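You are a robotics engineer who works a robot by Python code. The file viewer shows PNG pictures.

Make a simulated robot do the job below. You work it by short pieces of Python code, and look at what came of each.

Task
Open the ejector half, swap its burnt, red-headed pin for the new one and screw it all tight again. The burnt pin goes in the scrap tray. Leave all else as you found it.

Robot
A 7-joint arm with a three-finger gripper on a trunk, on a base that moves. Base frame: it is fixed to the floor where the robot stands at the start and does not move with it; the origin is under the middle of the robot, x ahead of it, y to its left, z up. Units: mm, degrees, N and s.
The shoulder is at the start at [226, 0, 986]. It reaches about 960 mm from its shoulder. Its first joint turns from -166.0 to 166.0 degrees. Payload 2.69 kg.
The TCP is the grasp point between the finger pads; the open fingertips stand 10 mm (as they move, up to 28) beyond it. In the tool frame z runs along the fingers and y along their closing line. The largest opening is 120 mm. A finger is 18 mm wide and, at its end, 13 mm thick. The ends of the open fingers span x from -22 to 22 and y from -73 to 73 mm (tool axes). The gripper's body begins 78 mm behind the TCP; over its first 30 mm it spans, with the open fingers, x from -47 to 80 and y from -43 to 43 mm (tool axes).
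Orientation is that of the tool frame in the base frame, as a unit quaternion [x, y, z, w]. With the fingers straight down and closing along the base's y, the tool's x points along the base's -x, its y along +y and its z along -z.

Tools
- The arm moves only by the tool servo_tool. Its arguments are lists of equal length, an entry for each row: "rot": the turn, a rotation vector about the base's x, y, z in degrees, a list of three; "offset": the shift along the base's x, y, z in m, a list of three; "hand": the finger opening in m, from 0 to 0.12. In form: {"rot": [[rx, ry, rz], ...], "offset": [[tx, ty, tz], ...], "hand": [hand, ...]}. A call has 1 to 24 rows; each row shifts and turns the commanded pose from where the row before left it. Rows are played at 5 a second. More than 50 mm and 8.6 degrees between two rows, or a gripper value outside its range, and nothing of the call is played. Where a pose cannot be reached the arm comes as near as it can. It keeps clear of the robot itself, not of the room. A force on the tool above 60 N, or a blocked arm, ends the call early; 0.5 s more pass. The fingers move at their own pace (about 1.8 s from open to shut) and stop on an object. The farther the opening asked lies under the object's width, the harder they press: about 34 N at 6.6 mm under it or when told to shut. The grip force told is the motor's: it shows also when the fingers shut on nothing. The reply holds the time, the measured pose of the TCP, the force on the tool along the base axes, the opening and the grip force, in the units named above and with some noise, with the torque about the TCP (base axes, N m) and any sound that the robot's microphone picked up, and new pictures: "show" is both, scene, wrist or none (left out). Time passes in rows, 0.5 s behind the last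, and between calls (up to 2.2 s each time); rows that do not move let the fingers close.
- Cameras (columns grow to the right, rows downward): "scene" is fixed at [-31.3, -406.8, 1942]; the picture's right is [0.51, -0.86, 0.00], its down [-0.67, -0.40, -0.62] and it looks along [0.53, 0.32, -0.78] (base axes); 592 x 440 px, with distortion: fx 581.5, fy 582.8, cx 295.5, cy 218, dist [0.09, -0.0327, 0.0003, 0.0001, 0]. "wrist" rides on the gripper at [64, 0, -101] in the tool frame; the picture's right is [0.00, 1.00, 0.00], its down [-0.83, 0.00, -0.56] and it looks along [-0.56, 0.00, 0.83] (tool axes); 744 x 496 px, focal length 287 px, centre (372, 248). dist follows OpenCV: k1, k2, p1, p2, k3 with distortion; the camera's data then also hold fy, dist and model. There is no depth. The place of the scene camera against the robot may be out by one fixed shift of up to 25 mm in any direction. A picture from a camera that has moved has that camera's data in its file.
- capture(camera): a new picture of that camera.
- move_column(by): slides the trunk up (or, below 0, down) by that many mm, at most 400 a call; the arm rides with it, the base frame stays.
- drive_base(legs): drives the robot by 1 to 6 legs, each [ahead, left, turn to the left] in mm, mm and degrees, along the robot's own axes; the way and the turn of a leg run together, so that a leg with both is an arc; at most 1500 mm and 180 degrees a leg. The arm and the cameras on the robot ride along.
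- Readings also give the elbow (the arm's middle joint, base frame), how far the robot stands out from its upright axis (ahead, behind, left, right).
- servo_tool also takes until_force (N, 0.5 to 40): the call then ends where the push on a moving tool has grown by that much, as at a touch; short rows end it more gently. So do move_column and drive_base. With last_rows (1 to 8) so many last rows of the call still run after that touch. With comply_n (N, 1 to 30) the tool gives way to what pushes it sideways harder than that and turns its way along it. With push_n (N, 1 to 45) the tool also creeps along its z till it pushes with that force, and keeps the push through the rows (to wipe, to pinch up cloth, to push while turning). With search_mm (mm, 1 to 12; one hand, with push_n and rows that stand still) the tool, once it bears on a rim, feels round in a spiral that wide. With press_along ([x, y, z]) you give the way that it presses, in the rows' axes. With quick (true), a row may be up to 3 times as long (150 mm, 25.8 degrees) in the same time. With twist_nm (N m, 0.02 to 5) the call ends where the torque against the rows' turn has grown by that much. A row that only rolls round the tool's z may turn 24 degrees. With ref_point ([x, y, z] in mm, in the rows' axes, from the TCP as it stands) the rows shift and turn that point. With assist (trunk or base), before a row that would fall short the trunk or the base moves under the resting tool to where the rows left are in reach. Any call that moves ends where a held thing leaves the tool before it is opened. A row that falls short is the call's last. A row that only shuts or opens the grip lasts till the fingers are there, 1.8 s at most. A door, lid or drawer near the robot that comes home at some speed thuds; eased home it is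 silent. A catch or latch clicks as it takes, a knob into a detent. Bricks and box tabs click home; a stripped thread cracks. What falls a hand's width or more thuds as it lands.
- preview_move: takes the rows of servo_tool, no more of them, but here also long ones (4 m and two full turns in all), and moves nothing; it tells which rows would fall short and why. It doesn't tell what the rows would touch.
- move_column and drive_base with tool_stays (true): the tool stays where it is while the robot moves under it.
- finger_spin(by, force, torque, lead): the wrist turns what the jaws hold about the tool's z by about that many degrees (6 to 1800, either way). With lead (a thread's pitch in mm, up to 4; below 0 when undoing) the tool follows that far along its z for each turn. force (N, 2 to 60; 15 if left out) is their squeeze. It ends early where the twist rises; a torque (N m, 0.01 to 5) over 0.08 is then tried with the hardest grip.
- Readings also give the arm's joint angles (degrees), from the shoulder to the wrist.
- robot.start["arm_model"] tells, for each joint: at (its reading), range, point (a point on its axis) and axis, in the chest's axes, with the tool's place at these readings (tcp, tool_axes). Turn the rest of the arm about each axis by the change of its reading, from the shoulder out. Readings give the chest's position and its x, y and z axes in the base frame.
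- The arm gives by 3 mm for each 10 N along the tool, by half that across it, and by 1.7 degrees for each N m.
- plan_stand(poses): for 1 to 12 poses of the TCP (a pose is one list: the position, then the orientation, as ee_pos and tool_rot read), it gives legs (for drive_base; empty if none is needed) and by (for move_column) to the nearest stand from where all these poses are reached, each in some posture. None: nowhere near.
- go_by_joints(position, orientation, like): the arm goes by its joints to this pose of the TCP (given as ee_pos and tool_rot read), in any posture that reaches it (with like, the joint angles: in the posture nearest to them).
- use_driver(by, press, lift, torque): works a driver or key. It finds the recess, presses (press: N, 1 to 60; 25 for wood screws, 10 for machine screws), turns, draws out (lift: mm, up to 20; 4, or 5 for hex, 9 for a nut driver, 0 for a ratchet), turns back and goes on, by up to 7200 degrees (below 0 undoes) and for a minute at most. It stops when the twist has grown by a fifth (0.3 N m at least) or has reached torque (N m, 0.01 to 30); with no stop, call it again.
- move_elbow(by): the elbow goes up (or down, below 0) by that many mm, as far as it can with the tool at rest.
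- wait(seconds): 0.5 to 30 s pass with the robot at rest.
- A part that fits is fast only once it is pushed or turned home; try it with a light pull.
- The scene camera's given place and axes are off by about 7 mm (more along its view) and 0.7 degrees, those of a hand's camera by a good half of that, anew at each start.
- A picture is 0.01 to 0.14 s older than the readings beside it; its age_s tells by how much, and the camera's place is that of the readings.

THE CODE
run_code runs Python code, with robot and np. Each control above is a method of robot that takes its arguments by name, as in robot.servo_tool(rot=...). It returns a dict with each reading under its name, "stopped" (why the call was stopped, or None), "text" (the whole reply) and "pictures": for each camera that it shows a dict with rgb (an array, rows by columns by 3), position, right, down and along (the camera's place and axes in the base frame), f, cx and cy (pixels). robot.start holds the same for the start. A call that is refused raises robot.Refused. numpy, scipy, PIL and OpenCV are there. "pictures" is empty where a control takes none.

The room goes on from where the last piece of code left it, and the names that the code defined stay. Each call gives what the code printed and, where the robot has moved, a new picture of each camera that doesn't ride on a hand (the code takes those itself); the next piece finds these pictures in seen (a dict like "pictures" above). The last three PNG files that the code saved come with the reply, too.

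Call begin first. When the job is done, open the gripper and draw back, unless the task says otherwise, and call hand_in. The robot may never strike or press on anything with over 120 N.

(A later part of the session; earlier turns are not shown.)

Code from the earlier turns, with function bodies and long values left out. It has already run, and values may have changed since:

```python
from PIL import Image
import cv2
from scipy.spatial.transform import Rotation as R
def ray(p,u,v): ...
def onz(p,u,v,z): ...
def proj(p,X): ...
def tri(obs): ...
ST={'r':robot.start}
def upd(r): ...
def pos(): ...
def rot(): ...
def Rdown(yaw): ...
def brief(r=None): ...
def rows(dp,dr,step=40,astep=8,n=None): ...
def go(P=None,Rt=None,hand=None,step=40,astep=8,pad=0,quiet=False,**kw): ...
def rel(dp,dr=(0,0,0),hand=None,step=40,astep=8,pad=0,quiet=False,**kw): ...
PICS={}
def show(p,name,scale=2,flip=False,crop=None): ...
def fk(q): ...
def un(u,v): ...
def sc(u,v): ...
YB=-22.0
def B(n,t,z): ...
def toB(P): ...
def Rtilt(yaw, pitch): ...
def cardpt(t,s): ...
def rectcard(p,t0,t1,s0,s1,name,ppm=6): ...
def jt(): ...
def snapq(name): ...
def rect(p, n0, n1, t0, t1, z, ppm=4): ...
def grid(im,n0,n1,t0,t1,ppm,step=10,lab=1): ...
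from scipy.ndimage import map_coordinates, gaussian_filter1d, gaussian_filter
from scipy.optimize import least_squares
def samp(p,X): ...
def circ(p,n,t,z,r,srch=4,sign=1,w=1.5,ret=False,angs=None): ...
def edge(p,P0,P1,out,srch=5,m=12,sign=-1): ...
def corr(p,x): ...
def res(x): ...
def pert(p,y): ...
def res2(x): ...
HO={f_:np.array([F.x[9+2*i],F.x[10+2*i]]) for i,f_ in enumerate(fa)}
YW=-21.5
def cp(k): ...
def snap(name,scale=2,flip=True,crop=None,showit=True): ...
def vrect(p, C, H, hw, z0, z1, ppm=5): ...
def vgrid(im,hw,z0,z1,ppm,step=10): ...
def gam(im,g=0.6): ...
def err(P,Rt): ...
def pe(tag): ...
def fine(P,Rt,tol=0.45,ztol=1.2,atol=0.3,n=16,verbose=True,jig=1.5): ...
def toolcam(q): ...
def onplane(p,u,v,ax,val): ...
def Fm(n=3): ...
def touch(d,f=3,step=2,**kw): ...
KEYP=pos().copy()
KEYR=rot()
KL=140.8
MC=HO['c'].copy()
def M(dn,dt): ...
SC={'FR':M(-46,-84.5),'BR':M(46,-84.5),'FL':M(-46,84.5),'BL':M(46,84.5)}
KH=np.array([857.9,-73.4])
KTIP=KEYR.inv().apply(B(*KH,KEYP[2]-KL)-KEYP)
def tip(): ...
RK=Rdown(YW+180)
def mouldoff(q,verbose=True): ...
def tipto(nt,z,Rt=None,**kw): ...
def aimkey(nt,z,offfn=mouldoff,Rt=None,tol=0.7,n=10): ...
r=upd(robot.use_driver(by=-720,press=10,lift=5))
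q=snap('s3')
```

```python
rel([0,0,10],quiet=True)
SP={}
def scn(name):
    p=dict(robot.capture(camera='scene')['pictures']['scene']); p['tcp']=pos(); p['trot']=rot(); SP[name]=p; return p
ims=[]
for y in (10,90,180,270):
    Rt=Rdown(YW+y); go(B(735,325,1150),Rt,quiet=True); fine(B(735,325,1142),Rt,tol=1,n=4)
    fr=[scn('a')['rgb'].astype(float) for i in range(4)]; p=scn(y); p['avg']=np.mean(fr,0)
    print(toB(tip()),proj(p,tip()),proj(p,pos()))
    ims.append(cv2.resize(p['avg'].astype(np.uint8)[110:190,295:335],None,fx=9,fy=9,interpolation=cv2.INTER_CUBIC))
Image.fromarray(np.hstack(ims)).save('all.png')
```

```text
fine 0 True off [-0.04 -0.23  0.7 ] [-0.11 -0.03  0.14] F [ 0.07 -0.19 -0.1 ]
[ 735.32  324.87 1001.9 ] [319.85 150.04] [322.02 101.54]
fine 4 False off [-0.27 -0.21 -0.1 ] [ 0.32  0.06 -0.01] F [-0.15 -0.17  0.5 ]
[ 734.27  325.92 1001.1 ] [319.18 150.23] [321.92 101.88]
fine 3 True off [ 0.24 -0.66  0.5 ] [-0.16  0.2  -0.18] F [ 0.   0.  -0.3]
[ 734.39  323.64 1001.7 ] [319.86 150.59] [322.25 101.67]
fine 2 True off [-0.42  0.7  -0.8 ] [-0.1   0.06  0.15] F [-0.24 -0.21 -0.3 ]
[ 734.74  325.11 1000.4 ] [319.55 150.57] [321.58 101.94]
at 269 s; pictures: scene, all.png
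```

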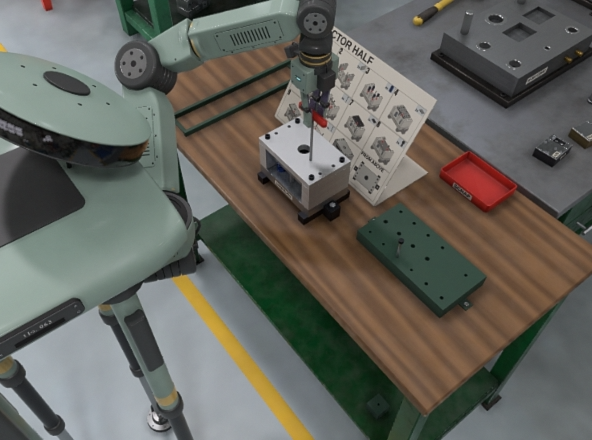

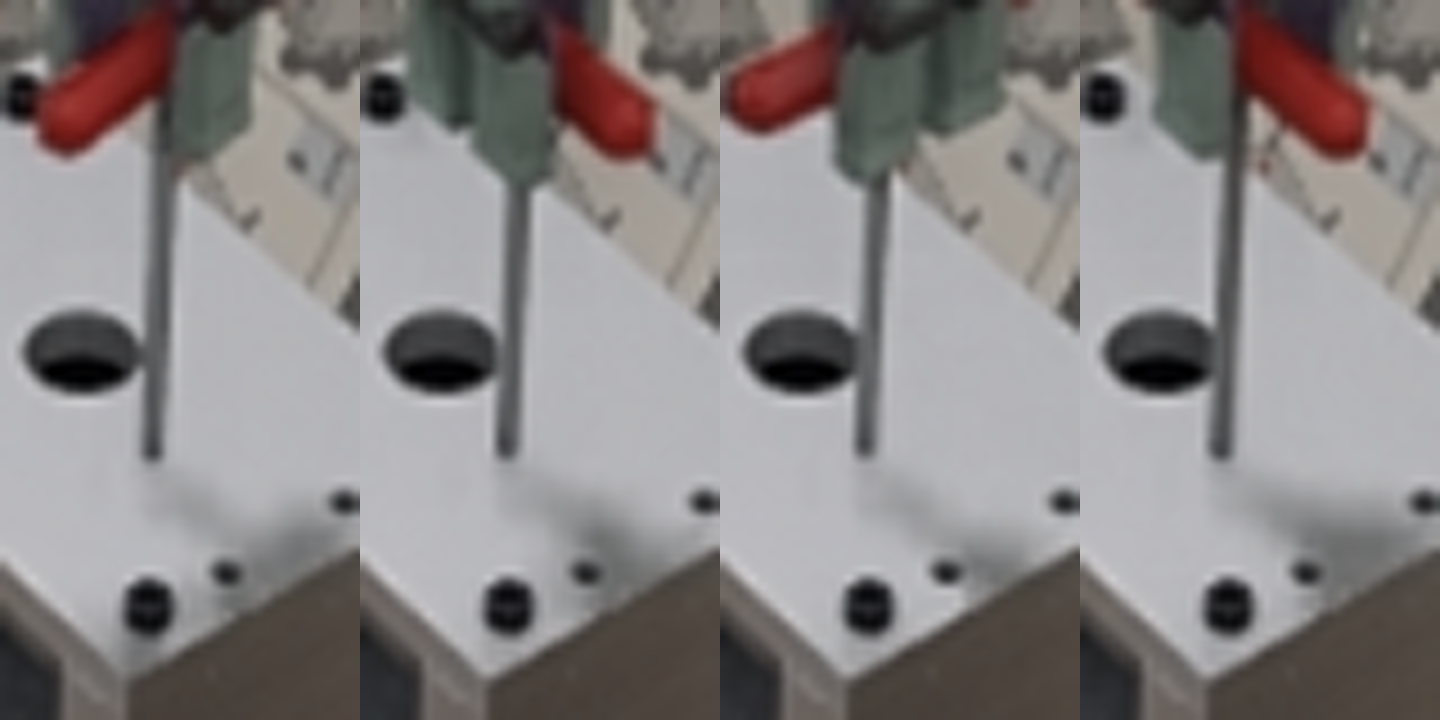

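```python
def scal(p,sh):
    q=dict(p); q['position']=np.array(p['position'])+sh; q.pop('g',None); 
    if 'avg' in p: q['g']=p['avg'].mean(2)
    return q
# local shift of scene camera from plate holes
p=SP[270]; G=p['avg'].mean(2)
def cen(G,u,v,r):
    for i in range(4):
        ys,xs=np.mgrid[int(round(v))-r-1:int(round(v))+r+2,int(round(u))-r-1:int(round(u))+r+2]
        g=G[ys,xs]; m=np.hypot(xs-u,ys-v)<r; bg=np.percentile(g[m],85); w=np.clip(bg-g-8,0,None)*m
        u,v=(w*xs).sum()/w.sum(),(w*ys).sum()/w.sum()
    return np.array([u,v])
S00=robot.start['pictures']['scene']
for h in ('c','d1','d2','d3','d4'): print(h,proj(p,B(*HO[h],992.9)))
obs={'d4':cen(G,319.7,173.2,3),'d3':cen(G,332.8,165.3,3),'d2':cen(G,275.8,132.8,3),'d1':cen(G,288.8,126,3)}
print(obs)
ff=least_squares(lambda s:np.r_[np.ravel([proj(scal(p,s),B(*HO[h],992.9))-obs[h] for h in obs]),s/300],np.zeros(3)); print(ff.x,ff.fun); SSH=ff.x
def shaft(p,zs=(6,9,12,15,18,22)):
    q=scal(p,SSH); out=[]
    rt=np.array(q['right'])
    for dz in zs:
        P=p['tcp']+p['trot'].apply(KTIP*np.array([0,0,1])-[0,0,dz]); s=np.arange(-8,8.01,0.25)
        v=samp(q,P+s[:,None]*rt); w=np.clip(np.percentile(v,85)-v-8,0,None); out.append((w*s).sum()/w.sum())
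    return np.array(out)
A=[];b=[]
for y in (10,90,180,270):
    p=SP[y]; s=shaft(p); print(y,s); rt=p['trot'].inv().apply(p['right']); A.append([rt[0],rt[1],1]); b.append(s[:4].mean())
x=np.linalg.lstsq(np.array(A),np.array(b),rcond=None); print(x[0],np.array(A)@x[0]-b)
```

```text
c [312.22 139.04]
d1 [296.76 115.97]
d2 [283.51 122.94]
d3 [342.38 155.94]
d4 [328.83 163.81]
{'d4': array([320.51, 173.07]), 'd3': array([332.77, 165.71]), 'd2': array([275.73, 132.82]), 'd1': array([288.67, 125.99])}
[  7.97 -17.53  33.73] [-0.74  0.31  0.36 -0.13  0.14 -0.04  0.27 -0.14  0.03 -0.06  0.11]
10 [0.71 0.79 0.82 0.84 0.9  1.05]
90 [0.48 0.46 0.52 0.56 0.57 0.54]
180 [-1.08 -1.05 -1.04 -1.02 -1.02 -0.89]
270 [-0.97 -0.87 -0.9  -0.79 -0.75 -0.62]
[-0.26 -1.08 -0.19] [-0.  0. -0.  0.]
at 269 s; pictures: none, as the robot has not moved
```

```python
KTIP=np.array([-0.26,-1.08,140.8])
RU=Rdown(YW+4)
go(B(735,325,1155),Rdown(YW+140),quiet=True)
go(B(*SC['FR'],1155),RU,quiet=True); jt()
def scene_check(nt):
    fr=[scn('a')['rgb'].astype(float) for i in range(3)]; p=scn('a'); p['avg']=np.mean(fr,0)
    u,v=proj(scal(p,SSH),B(*nt,1002)); u=int(u);v=int(v)
    Image.fromarray(cv2.resize(p['avg'].astype(np.uint8)[v-30:v+15,u-20:u+20],None,fx=14,fy=14,interpolation=cv2.INTER_CUBIC)).save('sc.png')
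aimkey(SC['FR'],1007,Rt=RU,tol=0.5); jt()
scene_check(SC['FR'])
r=upd(robot.use_driver(by=-720,press=10,lift=5)); brief(r); print(toB(tip())); jt()
```

```text
q [-60.8, 116.9, 54.3, 100.2, 53.5, 115.5, 118.6] elbowB [ 504.71  534.81 1216.  ] tcpB [ 702.72  286.29 1155.4 ]
aim 4 err [ 0.05 -0.26  0.1 ] off [-0.63  0.43] dr [ 0.09  0.14 -0.01]
  q [-61.4, 116.6, 54.9, 101.1, 53.7, 114.6, 118.7] elbowB [ 507.72  538.29 1213.  ] tcpB [ 702.81  287.41 1147.7 ]
t 340.5 pos [758.3, 0.7, 1140.6] yaw 20.5 z [-0.2 -0.3] F [0.1, -0.6, -0.9] T [0.01, -0.03, -0.01] gap 15.7 gf 33.9 stop None
   | the upper arm leant on something, up to 42 N
   | hardest press of base, trunk or arm so far: 41 N
   | turned: -718.0
[703.57 283.32 999.8 ]
  q [-63.1, 118.4, 57.0, 102.0, 52.4, 111.6, 82.3] elbowB [ 494.25  540.94 1223.1 ] tcpB [ 702.82  284.71 1140.6 ]
at 341 s; hardest press of base, trunk or arm so far: 41 N; pictures: scene, sc.png
```

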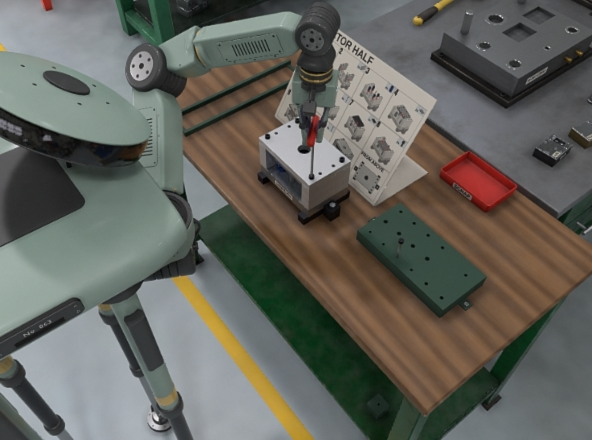

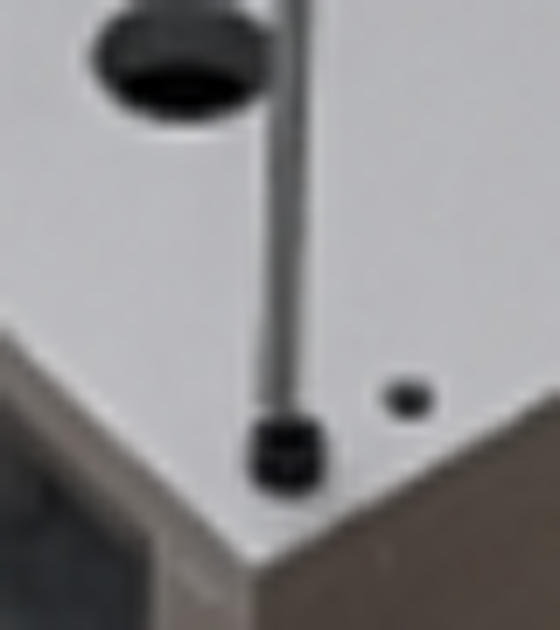

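```python
print(ST['r']['text'])
r=rel([0,0,12],step=3,until_force=8,pad=1); jt()
p=scn('a'); Image.fromarray(p['rgb']).crop((0,0,360,300)).resize((1440,1200),Image.BICUBIC).save('sc.png')
_,_,pts=fk(ST['r']['joint angles']); ch=np.array(ST['r']['chest position']); ax=np.array(ST['r']['chest axes'])
for P in pts: W=ch+ax.T@P; print(toB(W),proj(scal(p,SSH),W)*4)
```

```text
t: 340.5
ee_pos: [758.3, 0.7, 1140.6]
tool_rot: [-0.178, 0.984, -0.002, -0.002]
force: [0.1, -0.6, -0.9]
ft_torque: [0.01, -0.03, -0.01]
finger_gap: 15.7
gripper_force: 33.9
joint angles: [-63.1, 118.4, 57.0, 102.0, 52.4, 111.6, 82.3]
elbow: [660.9, 316.4, 1223.1]
the upper arm leant on something, up to 42 N
trunk travel left (down, up): [-612.0, 1.0]
robot x, y, heading: [199.0, 221.4, -22.2]
stands out: [653.0, 306.0, 332.0, 306.0]
chest position: [316.0, 173.4, 1035.2]
chest axes: [[0.9253, -0.3792, 0.0], [0.3792, 0.9253, 0.0], [0.0, 0.0, 1.0]]
hardest press of base, trunk or arm so far: 41 N
turned: -718.0
t 341.8 pos [759.8, 1.7, 1152.1] yaw 20.5 z [-0.2 -0.3] F [1.0, 0.1, -1.2] T [-0.01, -0.01, 0.0] gap 15.7 gf 34.0 stop None
   | joints allow a turn about the tool's z of: [90.0, -250.0]
   | hardest press of base, trunk or arm so far: 41 N
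  q [-62.6, 119.2, 56.4, 100.2, 51.8, 112.8, 82.6] elbowB [ 495.2   535.39 1228.1 ] tcpB [ 703.84  286.2  1152.1 ]
[ 328.17  278.6  1135.29] [612.07 883.36]
[ 328.16  278.6  1035.29] [ 651.28 1009.36]
[ 371.97  362.08 1088.01] [627.14 794.46]
[ 495.76  534.81 1227.99] [622.82 291.4 ]
[ 574.76  470.95 1292.73] [807.92 186.14]
[ 704.73  286.64 1387.94] [1262.62   93.97]
[ 704.51  286.35 1317.94] [1258.25  231.79]
at 342 s; hardest press of base, trunk or arm so far: 41 N; pictures: scene, sc.png
```

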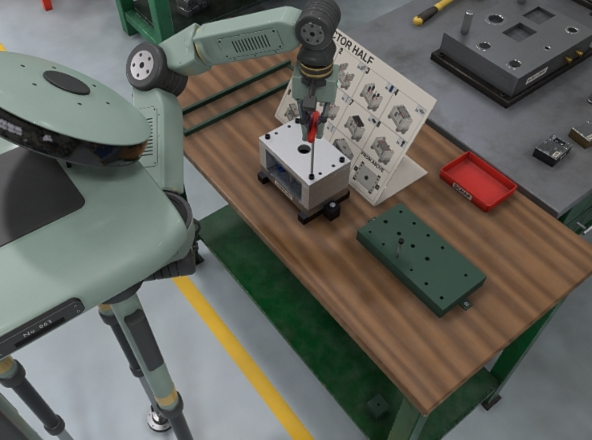

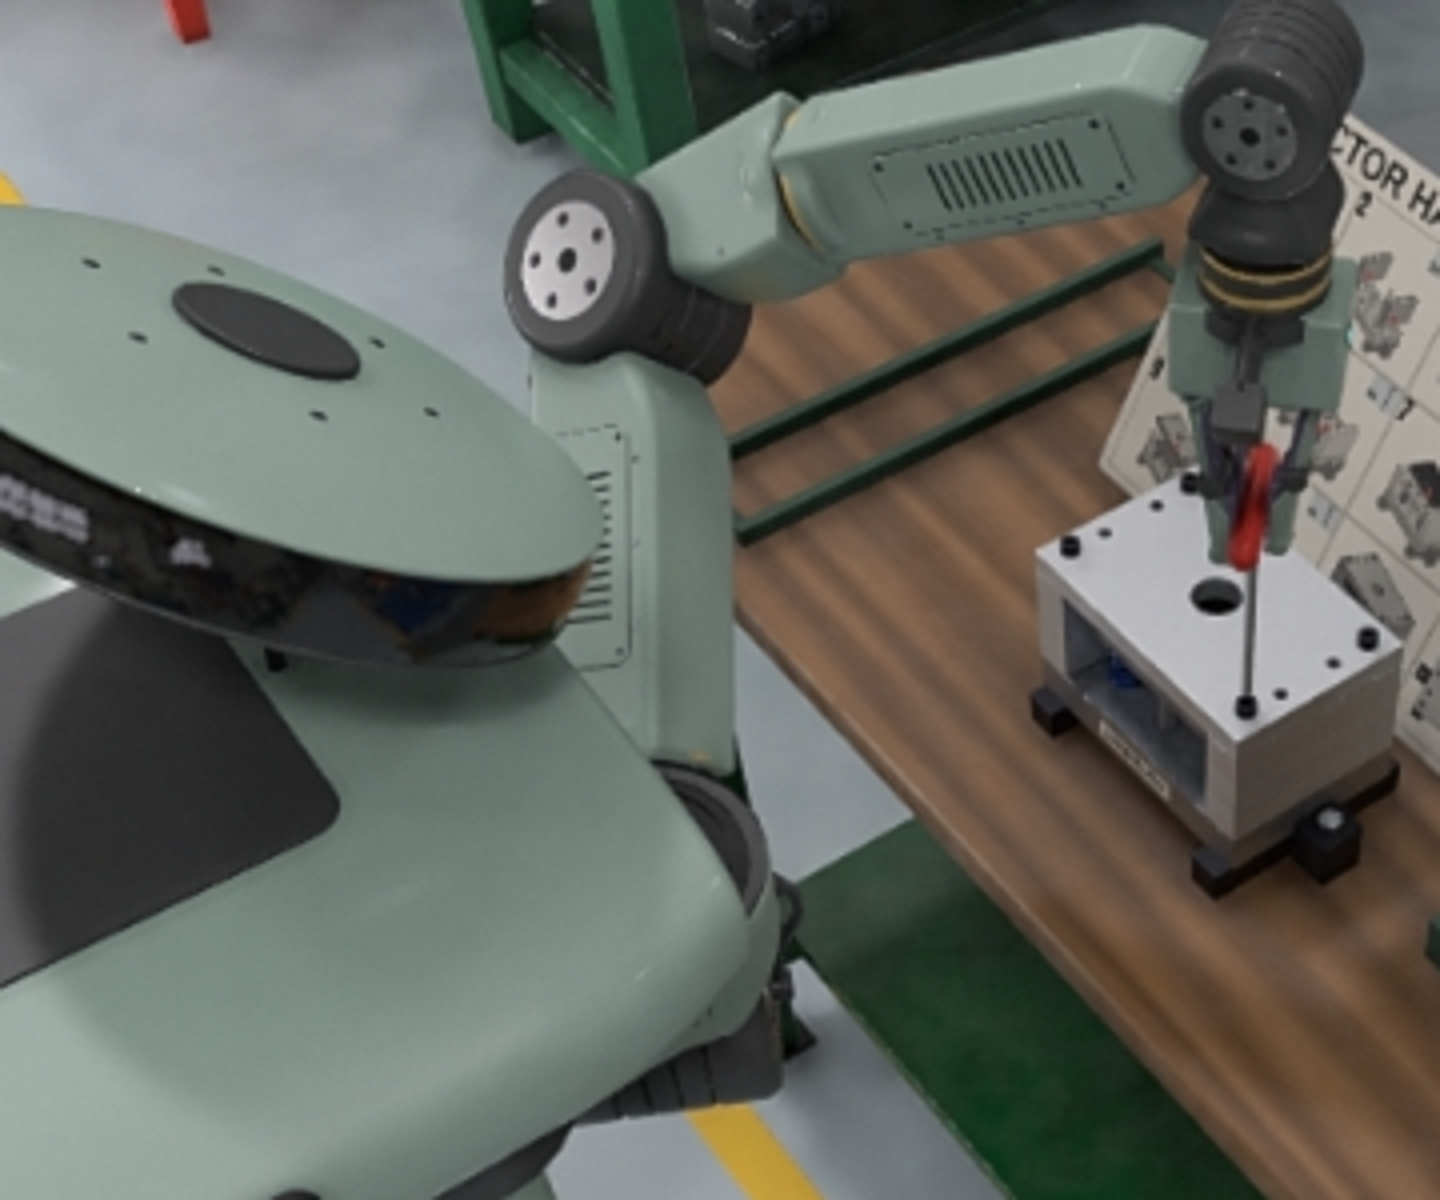

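```python
def ik(Pb,yawB,axn,axt,head,q0,j6=110,zc=1036):
    # all in bench coordinates; head = base heading against the bench normal
    Rb=R.from_euler('z',head,degrees=True); ch=np.array([axn,axt,zc])+Rb.apply([126.5,0,0])
    Pt=Rb.inv().apply(np.array(Pb)-ch); Rt=(Rb.inv()*Rdown(yawB))
    def f(q):
        P,Rm,_=fk(q); return np.r_[P-Pt,(R.from_matrix(Rm)*Rt.inv()).as_rotvec()*300,(q[5]-j6)*0.3]
    s=least_squares(f,q0); return s.x,np.linalg.norm(s.fun[:6])
q0=np.array(ST['r']['joint angles'])
for axn,axt,head in [(101,280,0),(150,140,45),(120,170,50),(160,150,55)]:
    print(axn,axt,head)
    for n,P in [(k,(*v,1150)) for k,v in SC.items()]+[('key',(858,-73,1045)),('b0',(871,143,1020)),('b3',(872,9,1020)),('rail',(700,750,950)),('tray',(1090,90,950))]:
        s,e=ik(P,180,axn,axt,head,q0+[head,0,0,0,0,0,-120],j6=111 if P[2]>1100 else 102); print('  ',n,np.round(s),round(e,1))
```

```text
101 280 0
   FR [-63. 121.  58. 101.  51. 111. -54.] 0.0
   BR [-52. 122.  69.  83.  58. 111. -44.] 0.0
   FL [-83. 121.  62.  94.  54. 111. -26.] 0.0
   BL [-67. 123.  74.  77.  60. 111. -20.] 0.0
   key [  7. 116.  96.  50.  66. 102. -58.] 0.0
   b0 [-28. 111.  81.  79.  71. 102. -54.] 0.0
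   b3 [ -8. 111.  87.  65.  72. 102. -59.] 0.0
   rail [-89. 100.  80.  74.  83. 102.  14.] 0.0
   tray [ 10.  97.  47.  11. 132.  98. -18.] 60.3
150 140 45
   FR [-13. 121.  60.  98.  53. 111. -55.] 0.0
   BR [ -2. 123.  72.  80.  59. 111. -44.] 0.0
   FL [-34. 121.  63.  93.  55. 111. -29.] 0.0
   BL [-18. 123.  75.  74.  60. 111. -22.] 0.0
   key [ 61. 117. 107.  36.  61. 102. -51.] 0.0
   b0 [ 22. 111.  84.  73.  71. 102. -52.] 0.0
   b3 [ 43. 112.  90.  56.  72. 102. -55.] 0.0
   rail [-42. 100.  80.  75.  82. 102.  11.] 0.0
   tray [ 57.  96.  37.  11. 143.  96. -19.] 77.2
120 170 50
   FR [  3. 122.  66.  89.  56. 111. -55.] 0.0
   BR [ 15. 124.  79.  68.  61. 111. -42.] 0.0
   FL [-18. 122.  67.  87.  57. 111. -33.] 0.0
   BL [ -1. 124.  80.  65.  61. 111. -23.] 0.0
   key [ 80. 111. 109.  11.  68. 103. -40.] 32.6
   b0 [ 40. 112.  91.  54.  72. 102. -45.] 0.0
   b3 [ 76. 113. 154.  11.  25. 102. -31.] 2.4
   rail [-31. 100.  80.  75.  82. 102.   4.] 0.0
   tray [ 64.  95.  30.  11. 150.  91. -20.] 119.6
160 150 55
   FR [  4. 121.  63.  94.  54. 111. -58.] 0.0
   BR [ 16. 123.  75.  74.  60. 111. -45.] 0.0
   FL [-17. 122.  64.  91.  55. 111. -33.] 0.0
   BL [ -2. 123.  77.  72.  61. 111. -25.] 0.0
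   key [ 86. 113. 134.  11.  43. 104. -40.] 14.2
   b0 [ 40. 112.  87.  63.  72. 102. -50.] 0.0
   b3 [ 64. 112.  99.  39.  69. 102. -48.] 0.0
   rail [-30. 100.  80.  79.  82. 102.   5.] 0.0
   tray [ 70.  95.  24.  11. 155.  94. -19.] 99.8
at 342 s; hardest press of base, trunk or arm so far: 41 N; pictures: none, as the robot has not moved
```

```python
def basep():
    x,y,h=ST['r']['robot x, y, heading']; b=toB([x,y,0]); return np.array([b[0],b[1],h-YB])
go(B(700,200,1152),Rdown(YW+90),quiet=True)
go(B(700,200,1110),Rdown(YW+180),quiet=True); jt(); print(basep())
r=upd(robot.drive_base(legs=[[0,0,45],[-43,-126,0]],tool_stays=True)); brief(r); jt(); print(basep(),r['trunk travel left (down, up)'])
```

```text
q [-52.5, 119.0, 61.1, 106.0, 52.6, 105.9, -67.4] elbowB [ 540.17  500.17 1224.9 ] tcpB [ 700.08  200.99 1107.5 ]
[101.66 279.86  -0.2 ]
t 355.9 pos [722.5, -78.3, 1109.7] yaw 158.7 z [ 0.3 -0.1] F [-0.4, -0.7, -0.7] T [0.0, 0.0, 0.01] gap 15.7 gf 34.1 stop None
   | hardest press of base, trunk or arm so far: 41 N
  q [-1.7, 121.8, 64.3, 103.4, 52.2, 103.7, -70.0] elbowB [ 551.82  508.98 1234.2 ] tcpB [ 699.22  198.05 1109.7 ]
[160.52 159.01  44.5 ] [-612.0, 2.0]
at 356 s; hardest press of base, trunk or arm so far: 41 N; pictures: scene
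```

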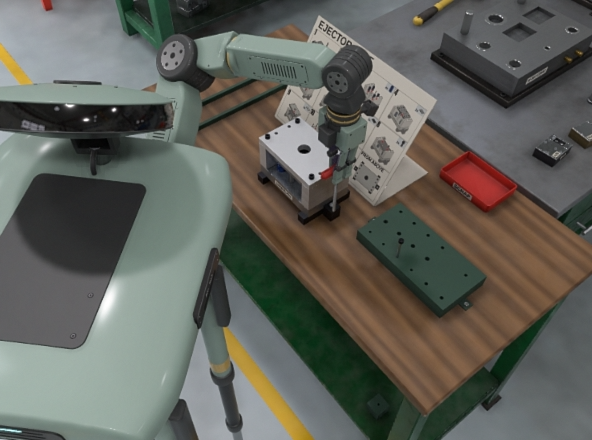

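```python
r=upd(robot.move_column(by=2)); 
go(B(700,200,1158),Rdown(YW+120),quiet=True)
go(B(*SC['BR'],1158),Rdown(YW+20),quiet=True); jt()
RU=Rdown(YW+20)
q=snap('s4'); mouldoff(q)
aimkey(SC['BR'],1007,Rt=RU,tol=0.5); jt()
scene_check(SC['BR'])
r=upd(robot.use_driver(by=-720,press=10,lift=5)); brief(r); print(toB(tip())); jt()
```

```text
q [0.4, 119.7, 66.3, 80.9, 61.7, 115.3, 110.2] elbowB [ 565.39  504.75 1229.2 ] tcpB [ 794.18  285.49 1160.  ]
mould offsets [[-0.49, 1.05], [-0.29, 1.33], [-0.44, 1.24], [-0.78, 0.69], [-0.48, 0.74]]
aim 4 err [-0.11 -0.44 -0.8 ] off [-0.26 -0.75] dr [ 0.08 -0.21 -0.35]
  q [-0.5, 118.3, 66.3, 82.7, 62.0, 114.2, 109.3] elbowB [ 564.42  515.69 1219.8 ] tcpB [ 795.92  287.06 1148.6 ]
t 429.6 pos [844.5, -32.5, 1141.0] yaw -151.8 z [ 0.7 -0.4] F [0.0, 0.2, -0.9] T [0.0, 0.01, -0.02] gap 15.7 gf 33.6 stop None
   | hardest press of base, trunk or arm so far: 41 N
   | turned: -719.0
[ 796.15  286.41 1000.2 ]
  q [-3.9, 124.6, 72.6, 84.1, 56.0, 107.0, -96.7] elbowB [ 540.55  512.3  1250.3 ] tcpB [ 795.18  286.22 1141.  ]
at 430 s; hardest press of base, trunk or arm so far: 41 N; pictures: scene, s4.png, sc.png
```

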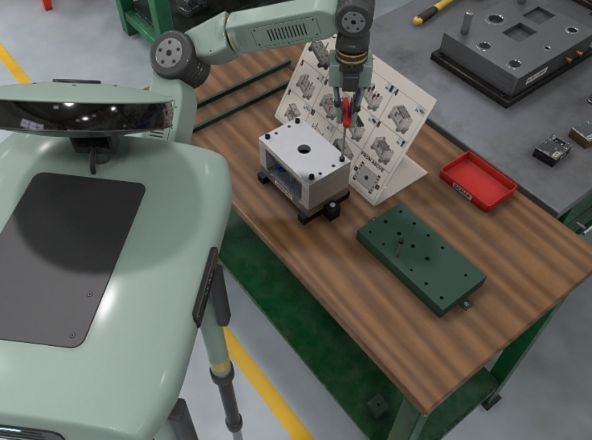

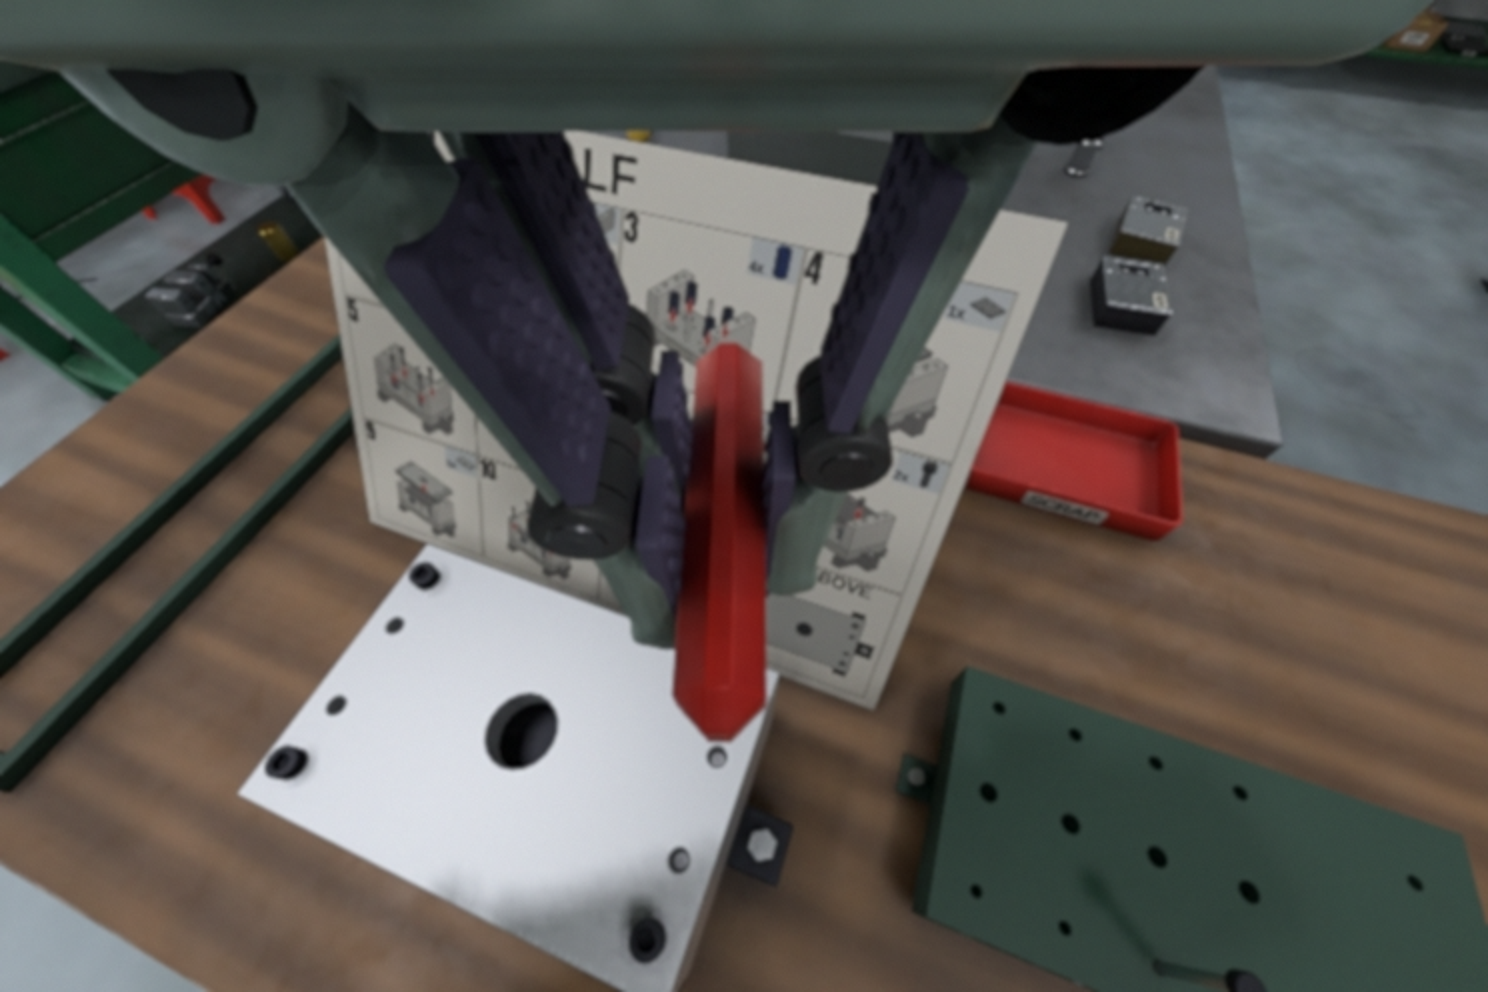

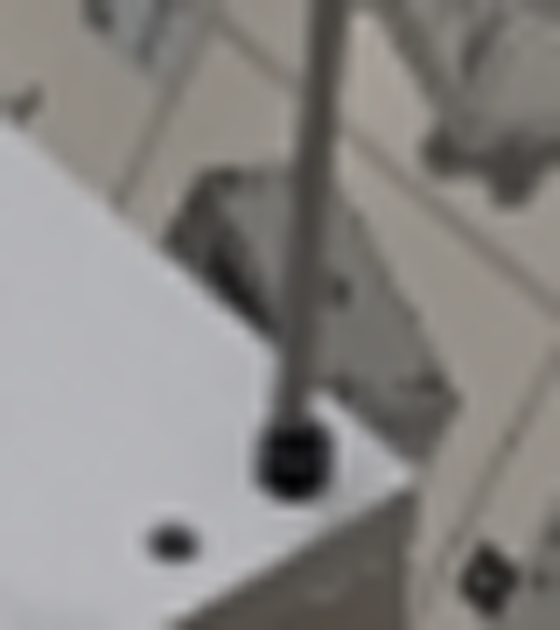

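```python
def keyout(h=14):
    r=rel([0,0,h],step=3,until_force=8,pad=1,quiet=True); return r
def turnbase(head):
    d=head-basep()[2]
    r=upd(robot.drive_base(legs=[[0,0,float(d)]],tool_stays=True)); 
    if r['stopped'] or 'leant' in r['text']: brief(r)
    print('base',basep()); jt()
keyout(); jt()
go(B(760,320,1158),Rdown(YW+120),quiet=True)
turnbase(60)
go(B(*SC['BL'],1158),Rdown(YW+45),quiet=True); jt()
RU=Rdown(YW+45)
aimkey(SC['BL'],1007,Rt=RU,tol=0.5); jt()
q=snap('s4'); mouldoff(q)
r=upd(robot.use_driver(by=-720,press=10,lift=5)); brief(r); print(toB(tip())); jt()
```

```text
q [-2.5, 124.2, 71.0, 81.6, 57.0, 109.7, -96.8] elbowB [ 546.18  504.76 1248.8 ] tcpB [ 795.46  286.33 1155.1 ]
base [164.83 154.5   59.8 ]
  q [17.1, 121.5, 70.0, 77.8, 60.8, 113.3, 12.7] elbowB [ 515.86  531.77 1233.5 ] tcpB [ 760.7   318.45 1158.2 ]
  q [9.2, 120.1, 72.9, 67.0, 66.2, 115.2, 108.3] elbowB [ 493.83  567.08 1225.3 ] tcpB [ 794.66  457.28 1158.5 ]
aim 9 err [-0.44  0.59 -0.2 ] off [0. 0.] dr [ 0.16 -0.03 -0.04]
  q [8.6, 119.2, 73.0, 68.9, 66.3, 114.3, 107.2] elbowB [ 495.9   573.96 1221.7 ] tcpB [ 794.26  455.61 1148.  ]
mould offsets []
t 492.8 pos [907.9, 124.3, 1140.6] yaw -97.5 z [0.3 0.4] F [0.2, 0.3, -1.2] T [0.02, 0.07, -0.01] gap 15.7 gf 34.3 stop None
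   | hardest press of base, trunk or arm so far: 41 N
   | turned: -719.0
[794.5  455.97 999.8 ]
  q [6.5, 124.7, 81.1, 70.6, 59.1, 108.0, -129.3] elbowB [ 476.8   566.24 1250.4 ] tcpB [ 795.23  455.35 1140.6 ]
at 493 s; hardest press of base, trunk or arm so far: 41 N; pictures: scene, s4.png
```

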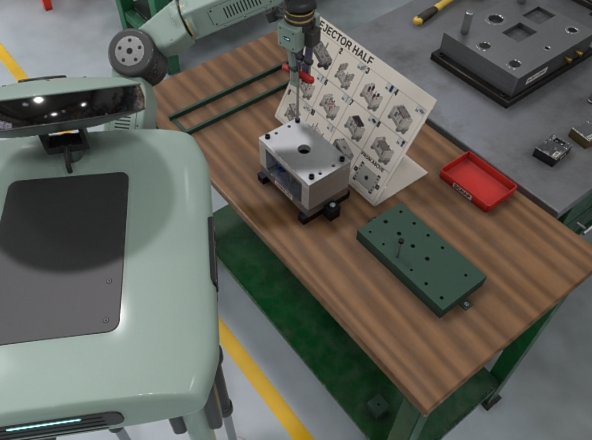

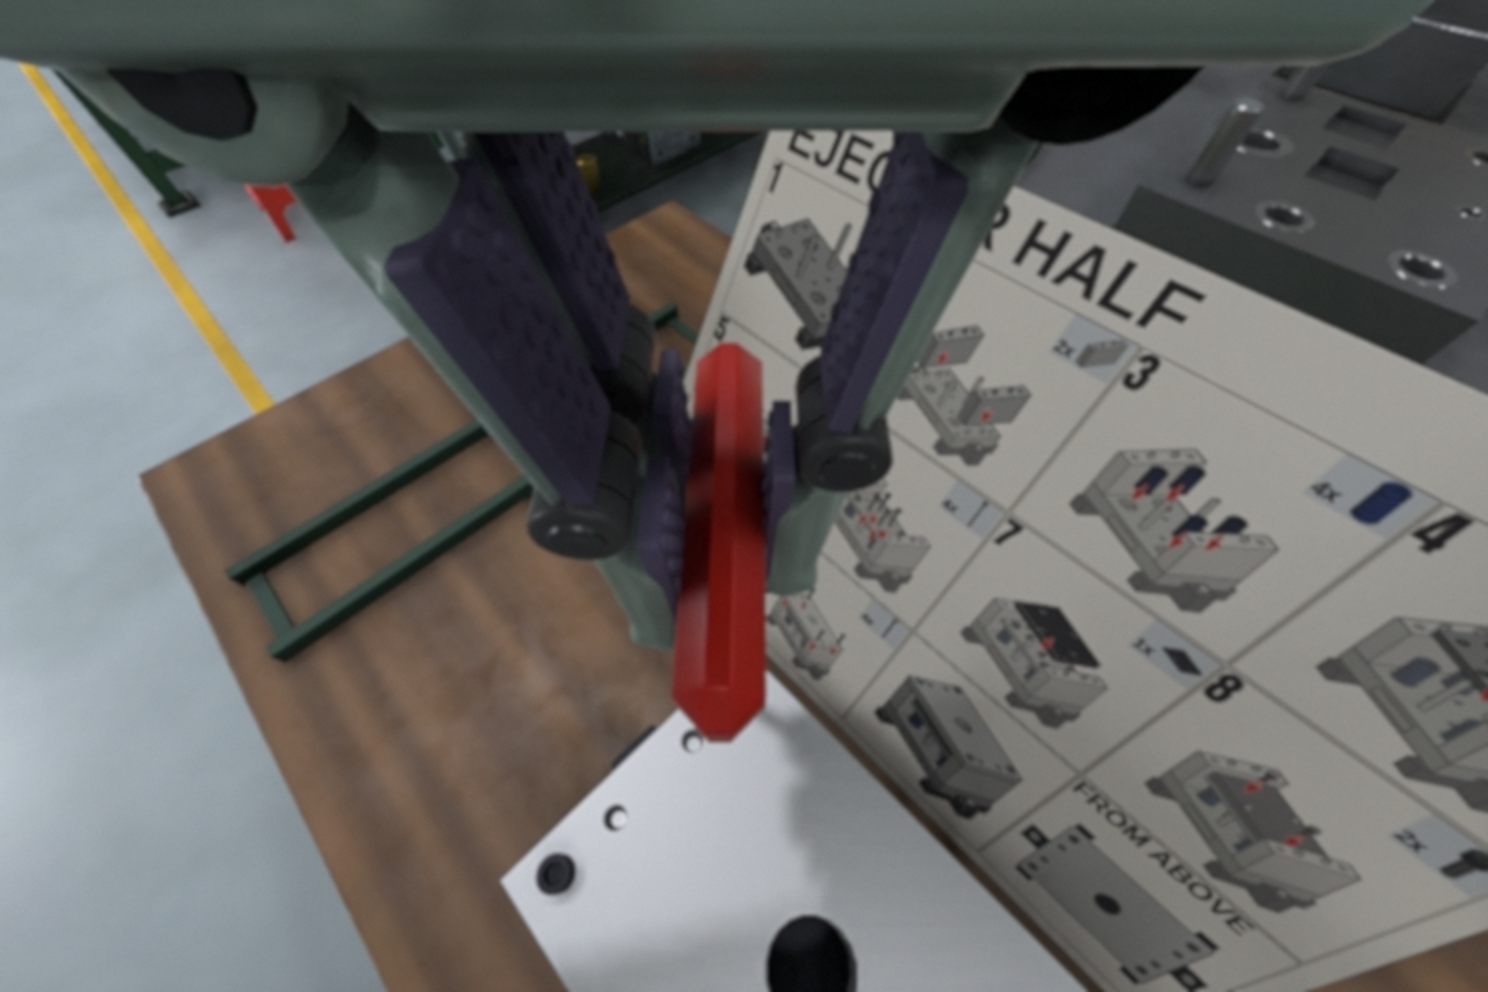

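```python
keyout(); jt()
go(B(750,440,1158),Rdown(YW+165),quiet=True)
turnbase(66)
RU=Rdown(YW+45)
go(B(*SC['FL'],1158),RU,quiet=True); jt()
aimkey(SC['FL'],1007,Rt=RU,tol=0.5); jt()
q=snap('s4',showit=False); mouldoff(q)
r=upd(robot.use_driver(by=-720,press=10,lift=5)); brief(r); print(toB(tip())); jt()
```

```text
q [7.9, 123.7, 78.5, 68.3, 61.5, 111.1, -129.5] elbowB [ 485.23  566.74 1240.8 ] tcpB [ 795.28  455.48 1153.5 ]
base [161.63 156.55  65.9 ]
  q [13.2, 120.2, 70.3, 74.8, 63.2, 114.4, -18.4] elbowB [ 461.99  589.81 1230.9 ] tcpB [ 748.26  439.72 1157.3 ]
  q [5.4, 118.8, 64.4, 84.0, 60.9, 115.3, 98.2] elbowB [ 429.19  618.95 1226.6 ] tcpB [ 703.96  453.   1159.  ]
aim 5 err [-0.16 -0.41 -0.2 ] off [-0.82 -0.18] dr [-0.06  0.1  -0.04]
  q [4.3, 117.7, 64.4, 86.4, 61.1, 114.3, 97.2] elbowB [ 427.62  626.83 1222.2 ] tcpB [ 700.86  455.08 1148.  ]
mould offsets [[-0.68, -0.23], [-0.95, 0.2], [-1.21, -0.15], [-0.68, -0.39]]
t 578.6 pos [824.4, 160.6, 1137.7] yaw 38.4 z [ 0.  -0.8] F [0.4, -0.5, -0.1] T [-0.06, 0.02, 0.0] gap 15.7 gf 34.3 stop the bit has found no recess
   | mean force: [-0.08, -0.35, 0.42]
   | hardest press of base, trunk or arm so far: 41 N
   | turned: 0.0
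   | stopped: the bit has found no recess
[706.15 455.57 996.93]
  q [5.0, 114.1, 62.3, 87.6, 63.9, 115.5, 81.0] elbowB [ 434.13  634.21 1200.7 ] tcpB [ 704.21  457.73 1137.7 ]
at 579 s; hardest press of base, trunk or arm so far: 41 N; pictures: scene
```

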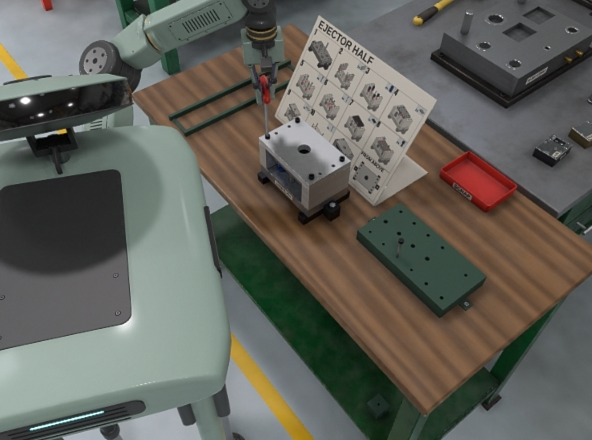

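```python
q=snap('s5',showit=False); mouldoff(q); scene_check(SC['FL'])
a=PICS['key6']['rgb'][::-1,::-1][160:390,300:430]; b=q['rgb'][::-1,::-1][160:390,300:430]
Image.fromarray(cv2.resize(np.hstack([a,b]),None,fx=4,fy=4,interpolation=cv2.INTER_CUBIC)).save('all.png')
def redmask(rgb):
    r=rgb.astype(float); return np.clip((r[...,0]-r[...,1]*1.3-15)/20,0,1)
def handle(p):
    m=redmask(p['rgb'])[110:335,340:425]; ys,xs=np.mgrid[110:335,340:425]
    col=m[:,38:50].mean(1); 
    return np.round([110+ (1-col[:30]).sum(),335-(1-col[-30:]).sum(),(m*xs)[20:50].sum()/m[20:50].sum(),(m*xs)[190:210].sum()/m[190:210].sum()],2)
for k in ('key5','key6','s1','s3','s4','s5'): print(k,handle(PICS[k]))
```

```text
mould offsets [[0.36, -0.12], [-0.04, -0.04], [-0.15, -0.28]]
key5 [125.83 323.05 383.07 380.2 ]
key6 [125.8  323.04 383.19 379.64]
s1 [127.04 321.37 384.22 378.58]
s3 [126.03 321.9  383.13 378.07]
s4 [125.51 324.44 383.76 380.21]
s5 [126.76 323.31 383.71 378.7 ]
at 579 s; hardest press of base, trunk or arm so far: 41 N; pictures: sc.png, all.png
```

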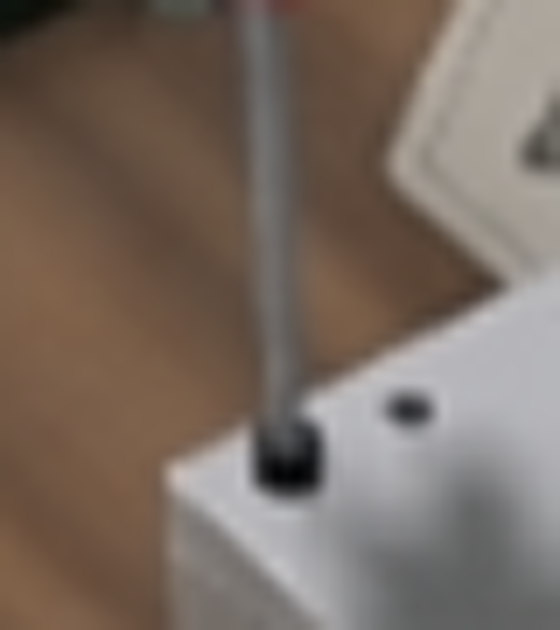

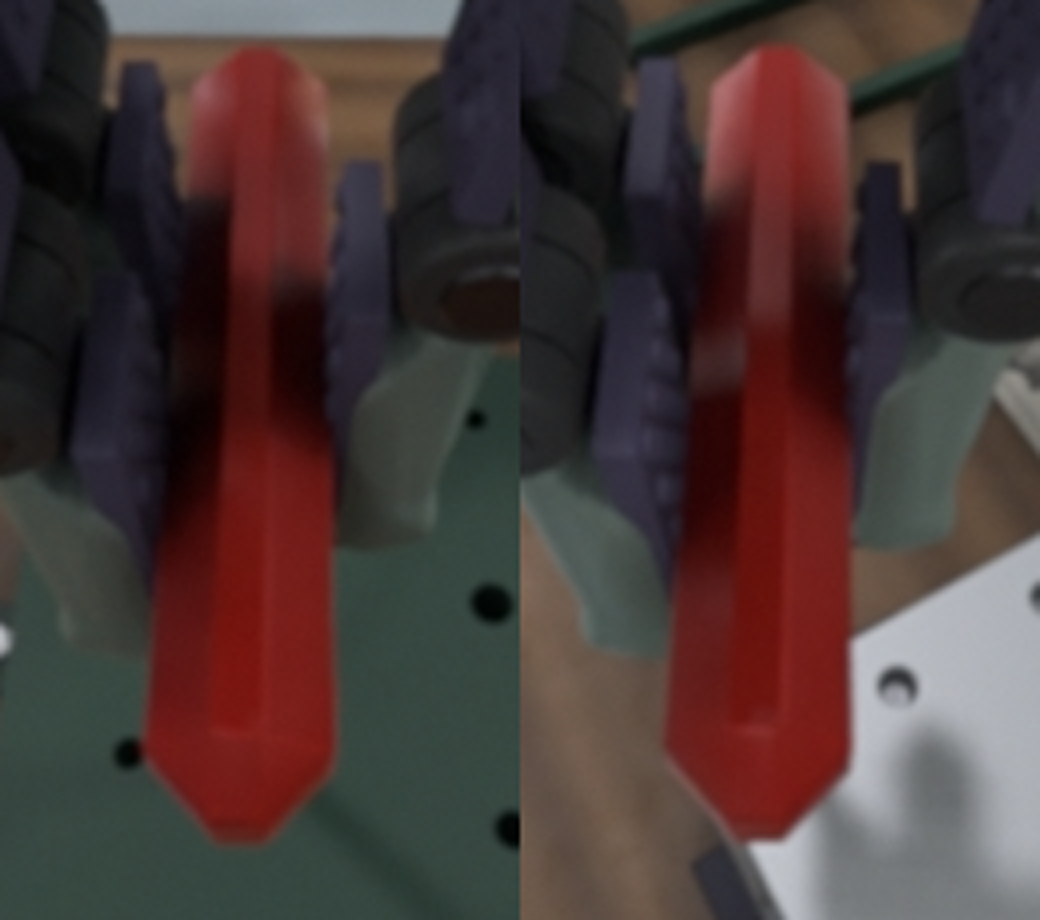

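```python
print('implied',rot().inv().apply(B(*SC['FL'],997.5)-pos()))
keyout(18); jt()
def scnavg(name,n=4):
    fr=[scn('a')['rgb'].astype(float) for i in range(n-1)]; p=scn(name); p['avg']=np.mean(fr+[p['rgb'].astype(float)],0); return p
def meastip(nt=(735,325),ys=(45,135,225,315),ztip=1001):
    A=[];b=[]
    for y in ys:
        Rt=Rdown(YW+y); go(B(*nt,1152),Rt,quiet=True); go(B(*nt,ztip+KTIP[2]),Rt,pad=3,quiet=True)
        p=scnavg(y); s=shaft(p); rt=p['trot'].inv().apply(p['right']); A.append([rt[0],rt[1],1]); b.append(s[:4].mean())
    x=np.linalg.lstsq(np.array(A),np.array(b),rcond=None)[0]; print('tip fit',x,'b',np.round(b,2),'res',np.array(A)@x-b); return x
go(B(735,325,1155),Rdown(YW+45),quiet=True)
x=meastip(ys=(30,110,190,270)); jt()
```

```text
implied [  2.43   1.36 140.22]
t 579.6 pos [823.9, 160.2, 1139.3] yaw 38.3 z [-0.1 -0.5] F [0.3, 0.5, -0.2] T [0.02, -0.01, 0.04] gap 15.7 gf 33.9 stop stopped in row 2: the force on the tool changed by as much as was asked; the commanded pose now lies on the row's line, as far along as the tool got
   | joints allow a turn about the tool's z of: [90.0, -250.0]
   | hardest press of base, trunk or arm so far: 41 N
   | stopped in row 2: the force on the tool changed by as much as was asked; the commanded pose now lies on the row's line, as far along as the tool got
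  q [4.8, 115.0, 63.1, 87.1, 63.1, 115.1, 81.5] elbowB [ 431.64  628.89 1203.  ] tcpB [ 703.89  457.17 1139.3 ]
code32:24: RuntimeWarning: invalid value encountered in scalar divide
  v=samp(q,P+s[:,None]*rt); w=np.clip(np.percentile(v,85)-v-8,0,None); out.append((w*s).sum()/w.sum())
tip fit [nan nan nan] b [7.91  nan  nan 7.86] res [nan nan nan nan]
  q [21.6, 121.6, 71.5, 81.9, 59.5, 110.0, -138.4] elbowB [ 487.81  551.82 1237.1 ] tcpB [ 736.1   325.66 1140.9 ]
at 593 s; hardest press of base, trunk or arm so far: 41 N; pictures: scene
```

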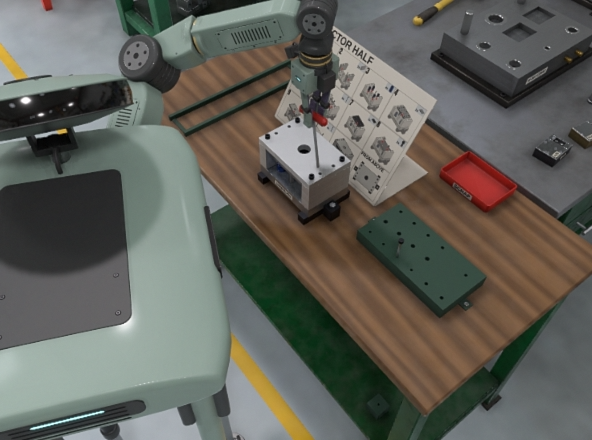

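```python
q=snap('s6'); mouldoff(q)
ims=[cv2.resize(SP[y]['avg'].astype(np.uint8)[100:190,290:340],None,fx=7,fy=7,interpolation=cv2.INTER_CUBIC) for y in (30,110,190,270)]
Image.fromarray(np.hstack(ims)).save('all.png')
def shaft(p,zs=(6,9,12,15,18,22),W=24):
    q=scal(p,SSH); out=[]
    rt=np.array(q['right'])
    for dz in zs:
        P=p['tcp']+p['trot'].apply(KTIP*np.array([0,0,1])-[0,0,dz]); s=np.arange(-W,W+.01,0.25)
        v=samp(q,P+s[:,None]*rt); k=gaussian_filter1d(v,4).argmin(); m=abs(s-s[k])<6
        w=np.clip(np.percentile(v[m],90)-v-8,0,None)*m; out.append((w*s).sum()/w.sum())
    return np.array(out)
for y in (30,110,190,270): print(y,shaft(SP[y]))
```

```text
mould offsets [[-0.45, 0.5]]
code42:11: RuntimeWarning: invalid value encountered in scalar divide
  w=np.clip(np.percentile(v[m],90)-v-8,0,None)*m; out.append((w*s).sum()/w.sum())
30 [   nan  14.37    nan  10.55    nan -16.56]
110 [   nan    nan -21.31 -21.57 -21.53 -19.88]
190 [-14.77 -14.46 -13.97 -13.53 -13.01 -17.54]
270 [ 13.21  12.85  12.5   12.12  11.8  -17.26]
at 593 s; hardest press of base, trunk or arm so far: 41 N; pictures: s6.png, all.png
```

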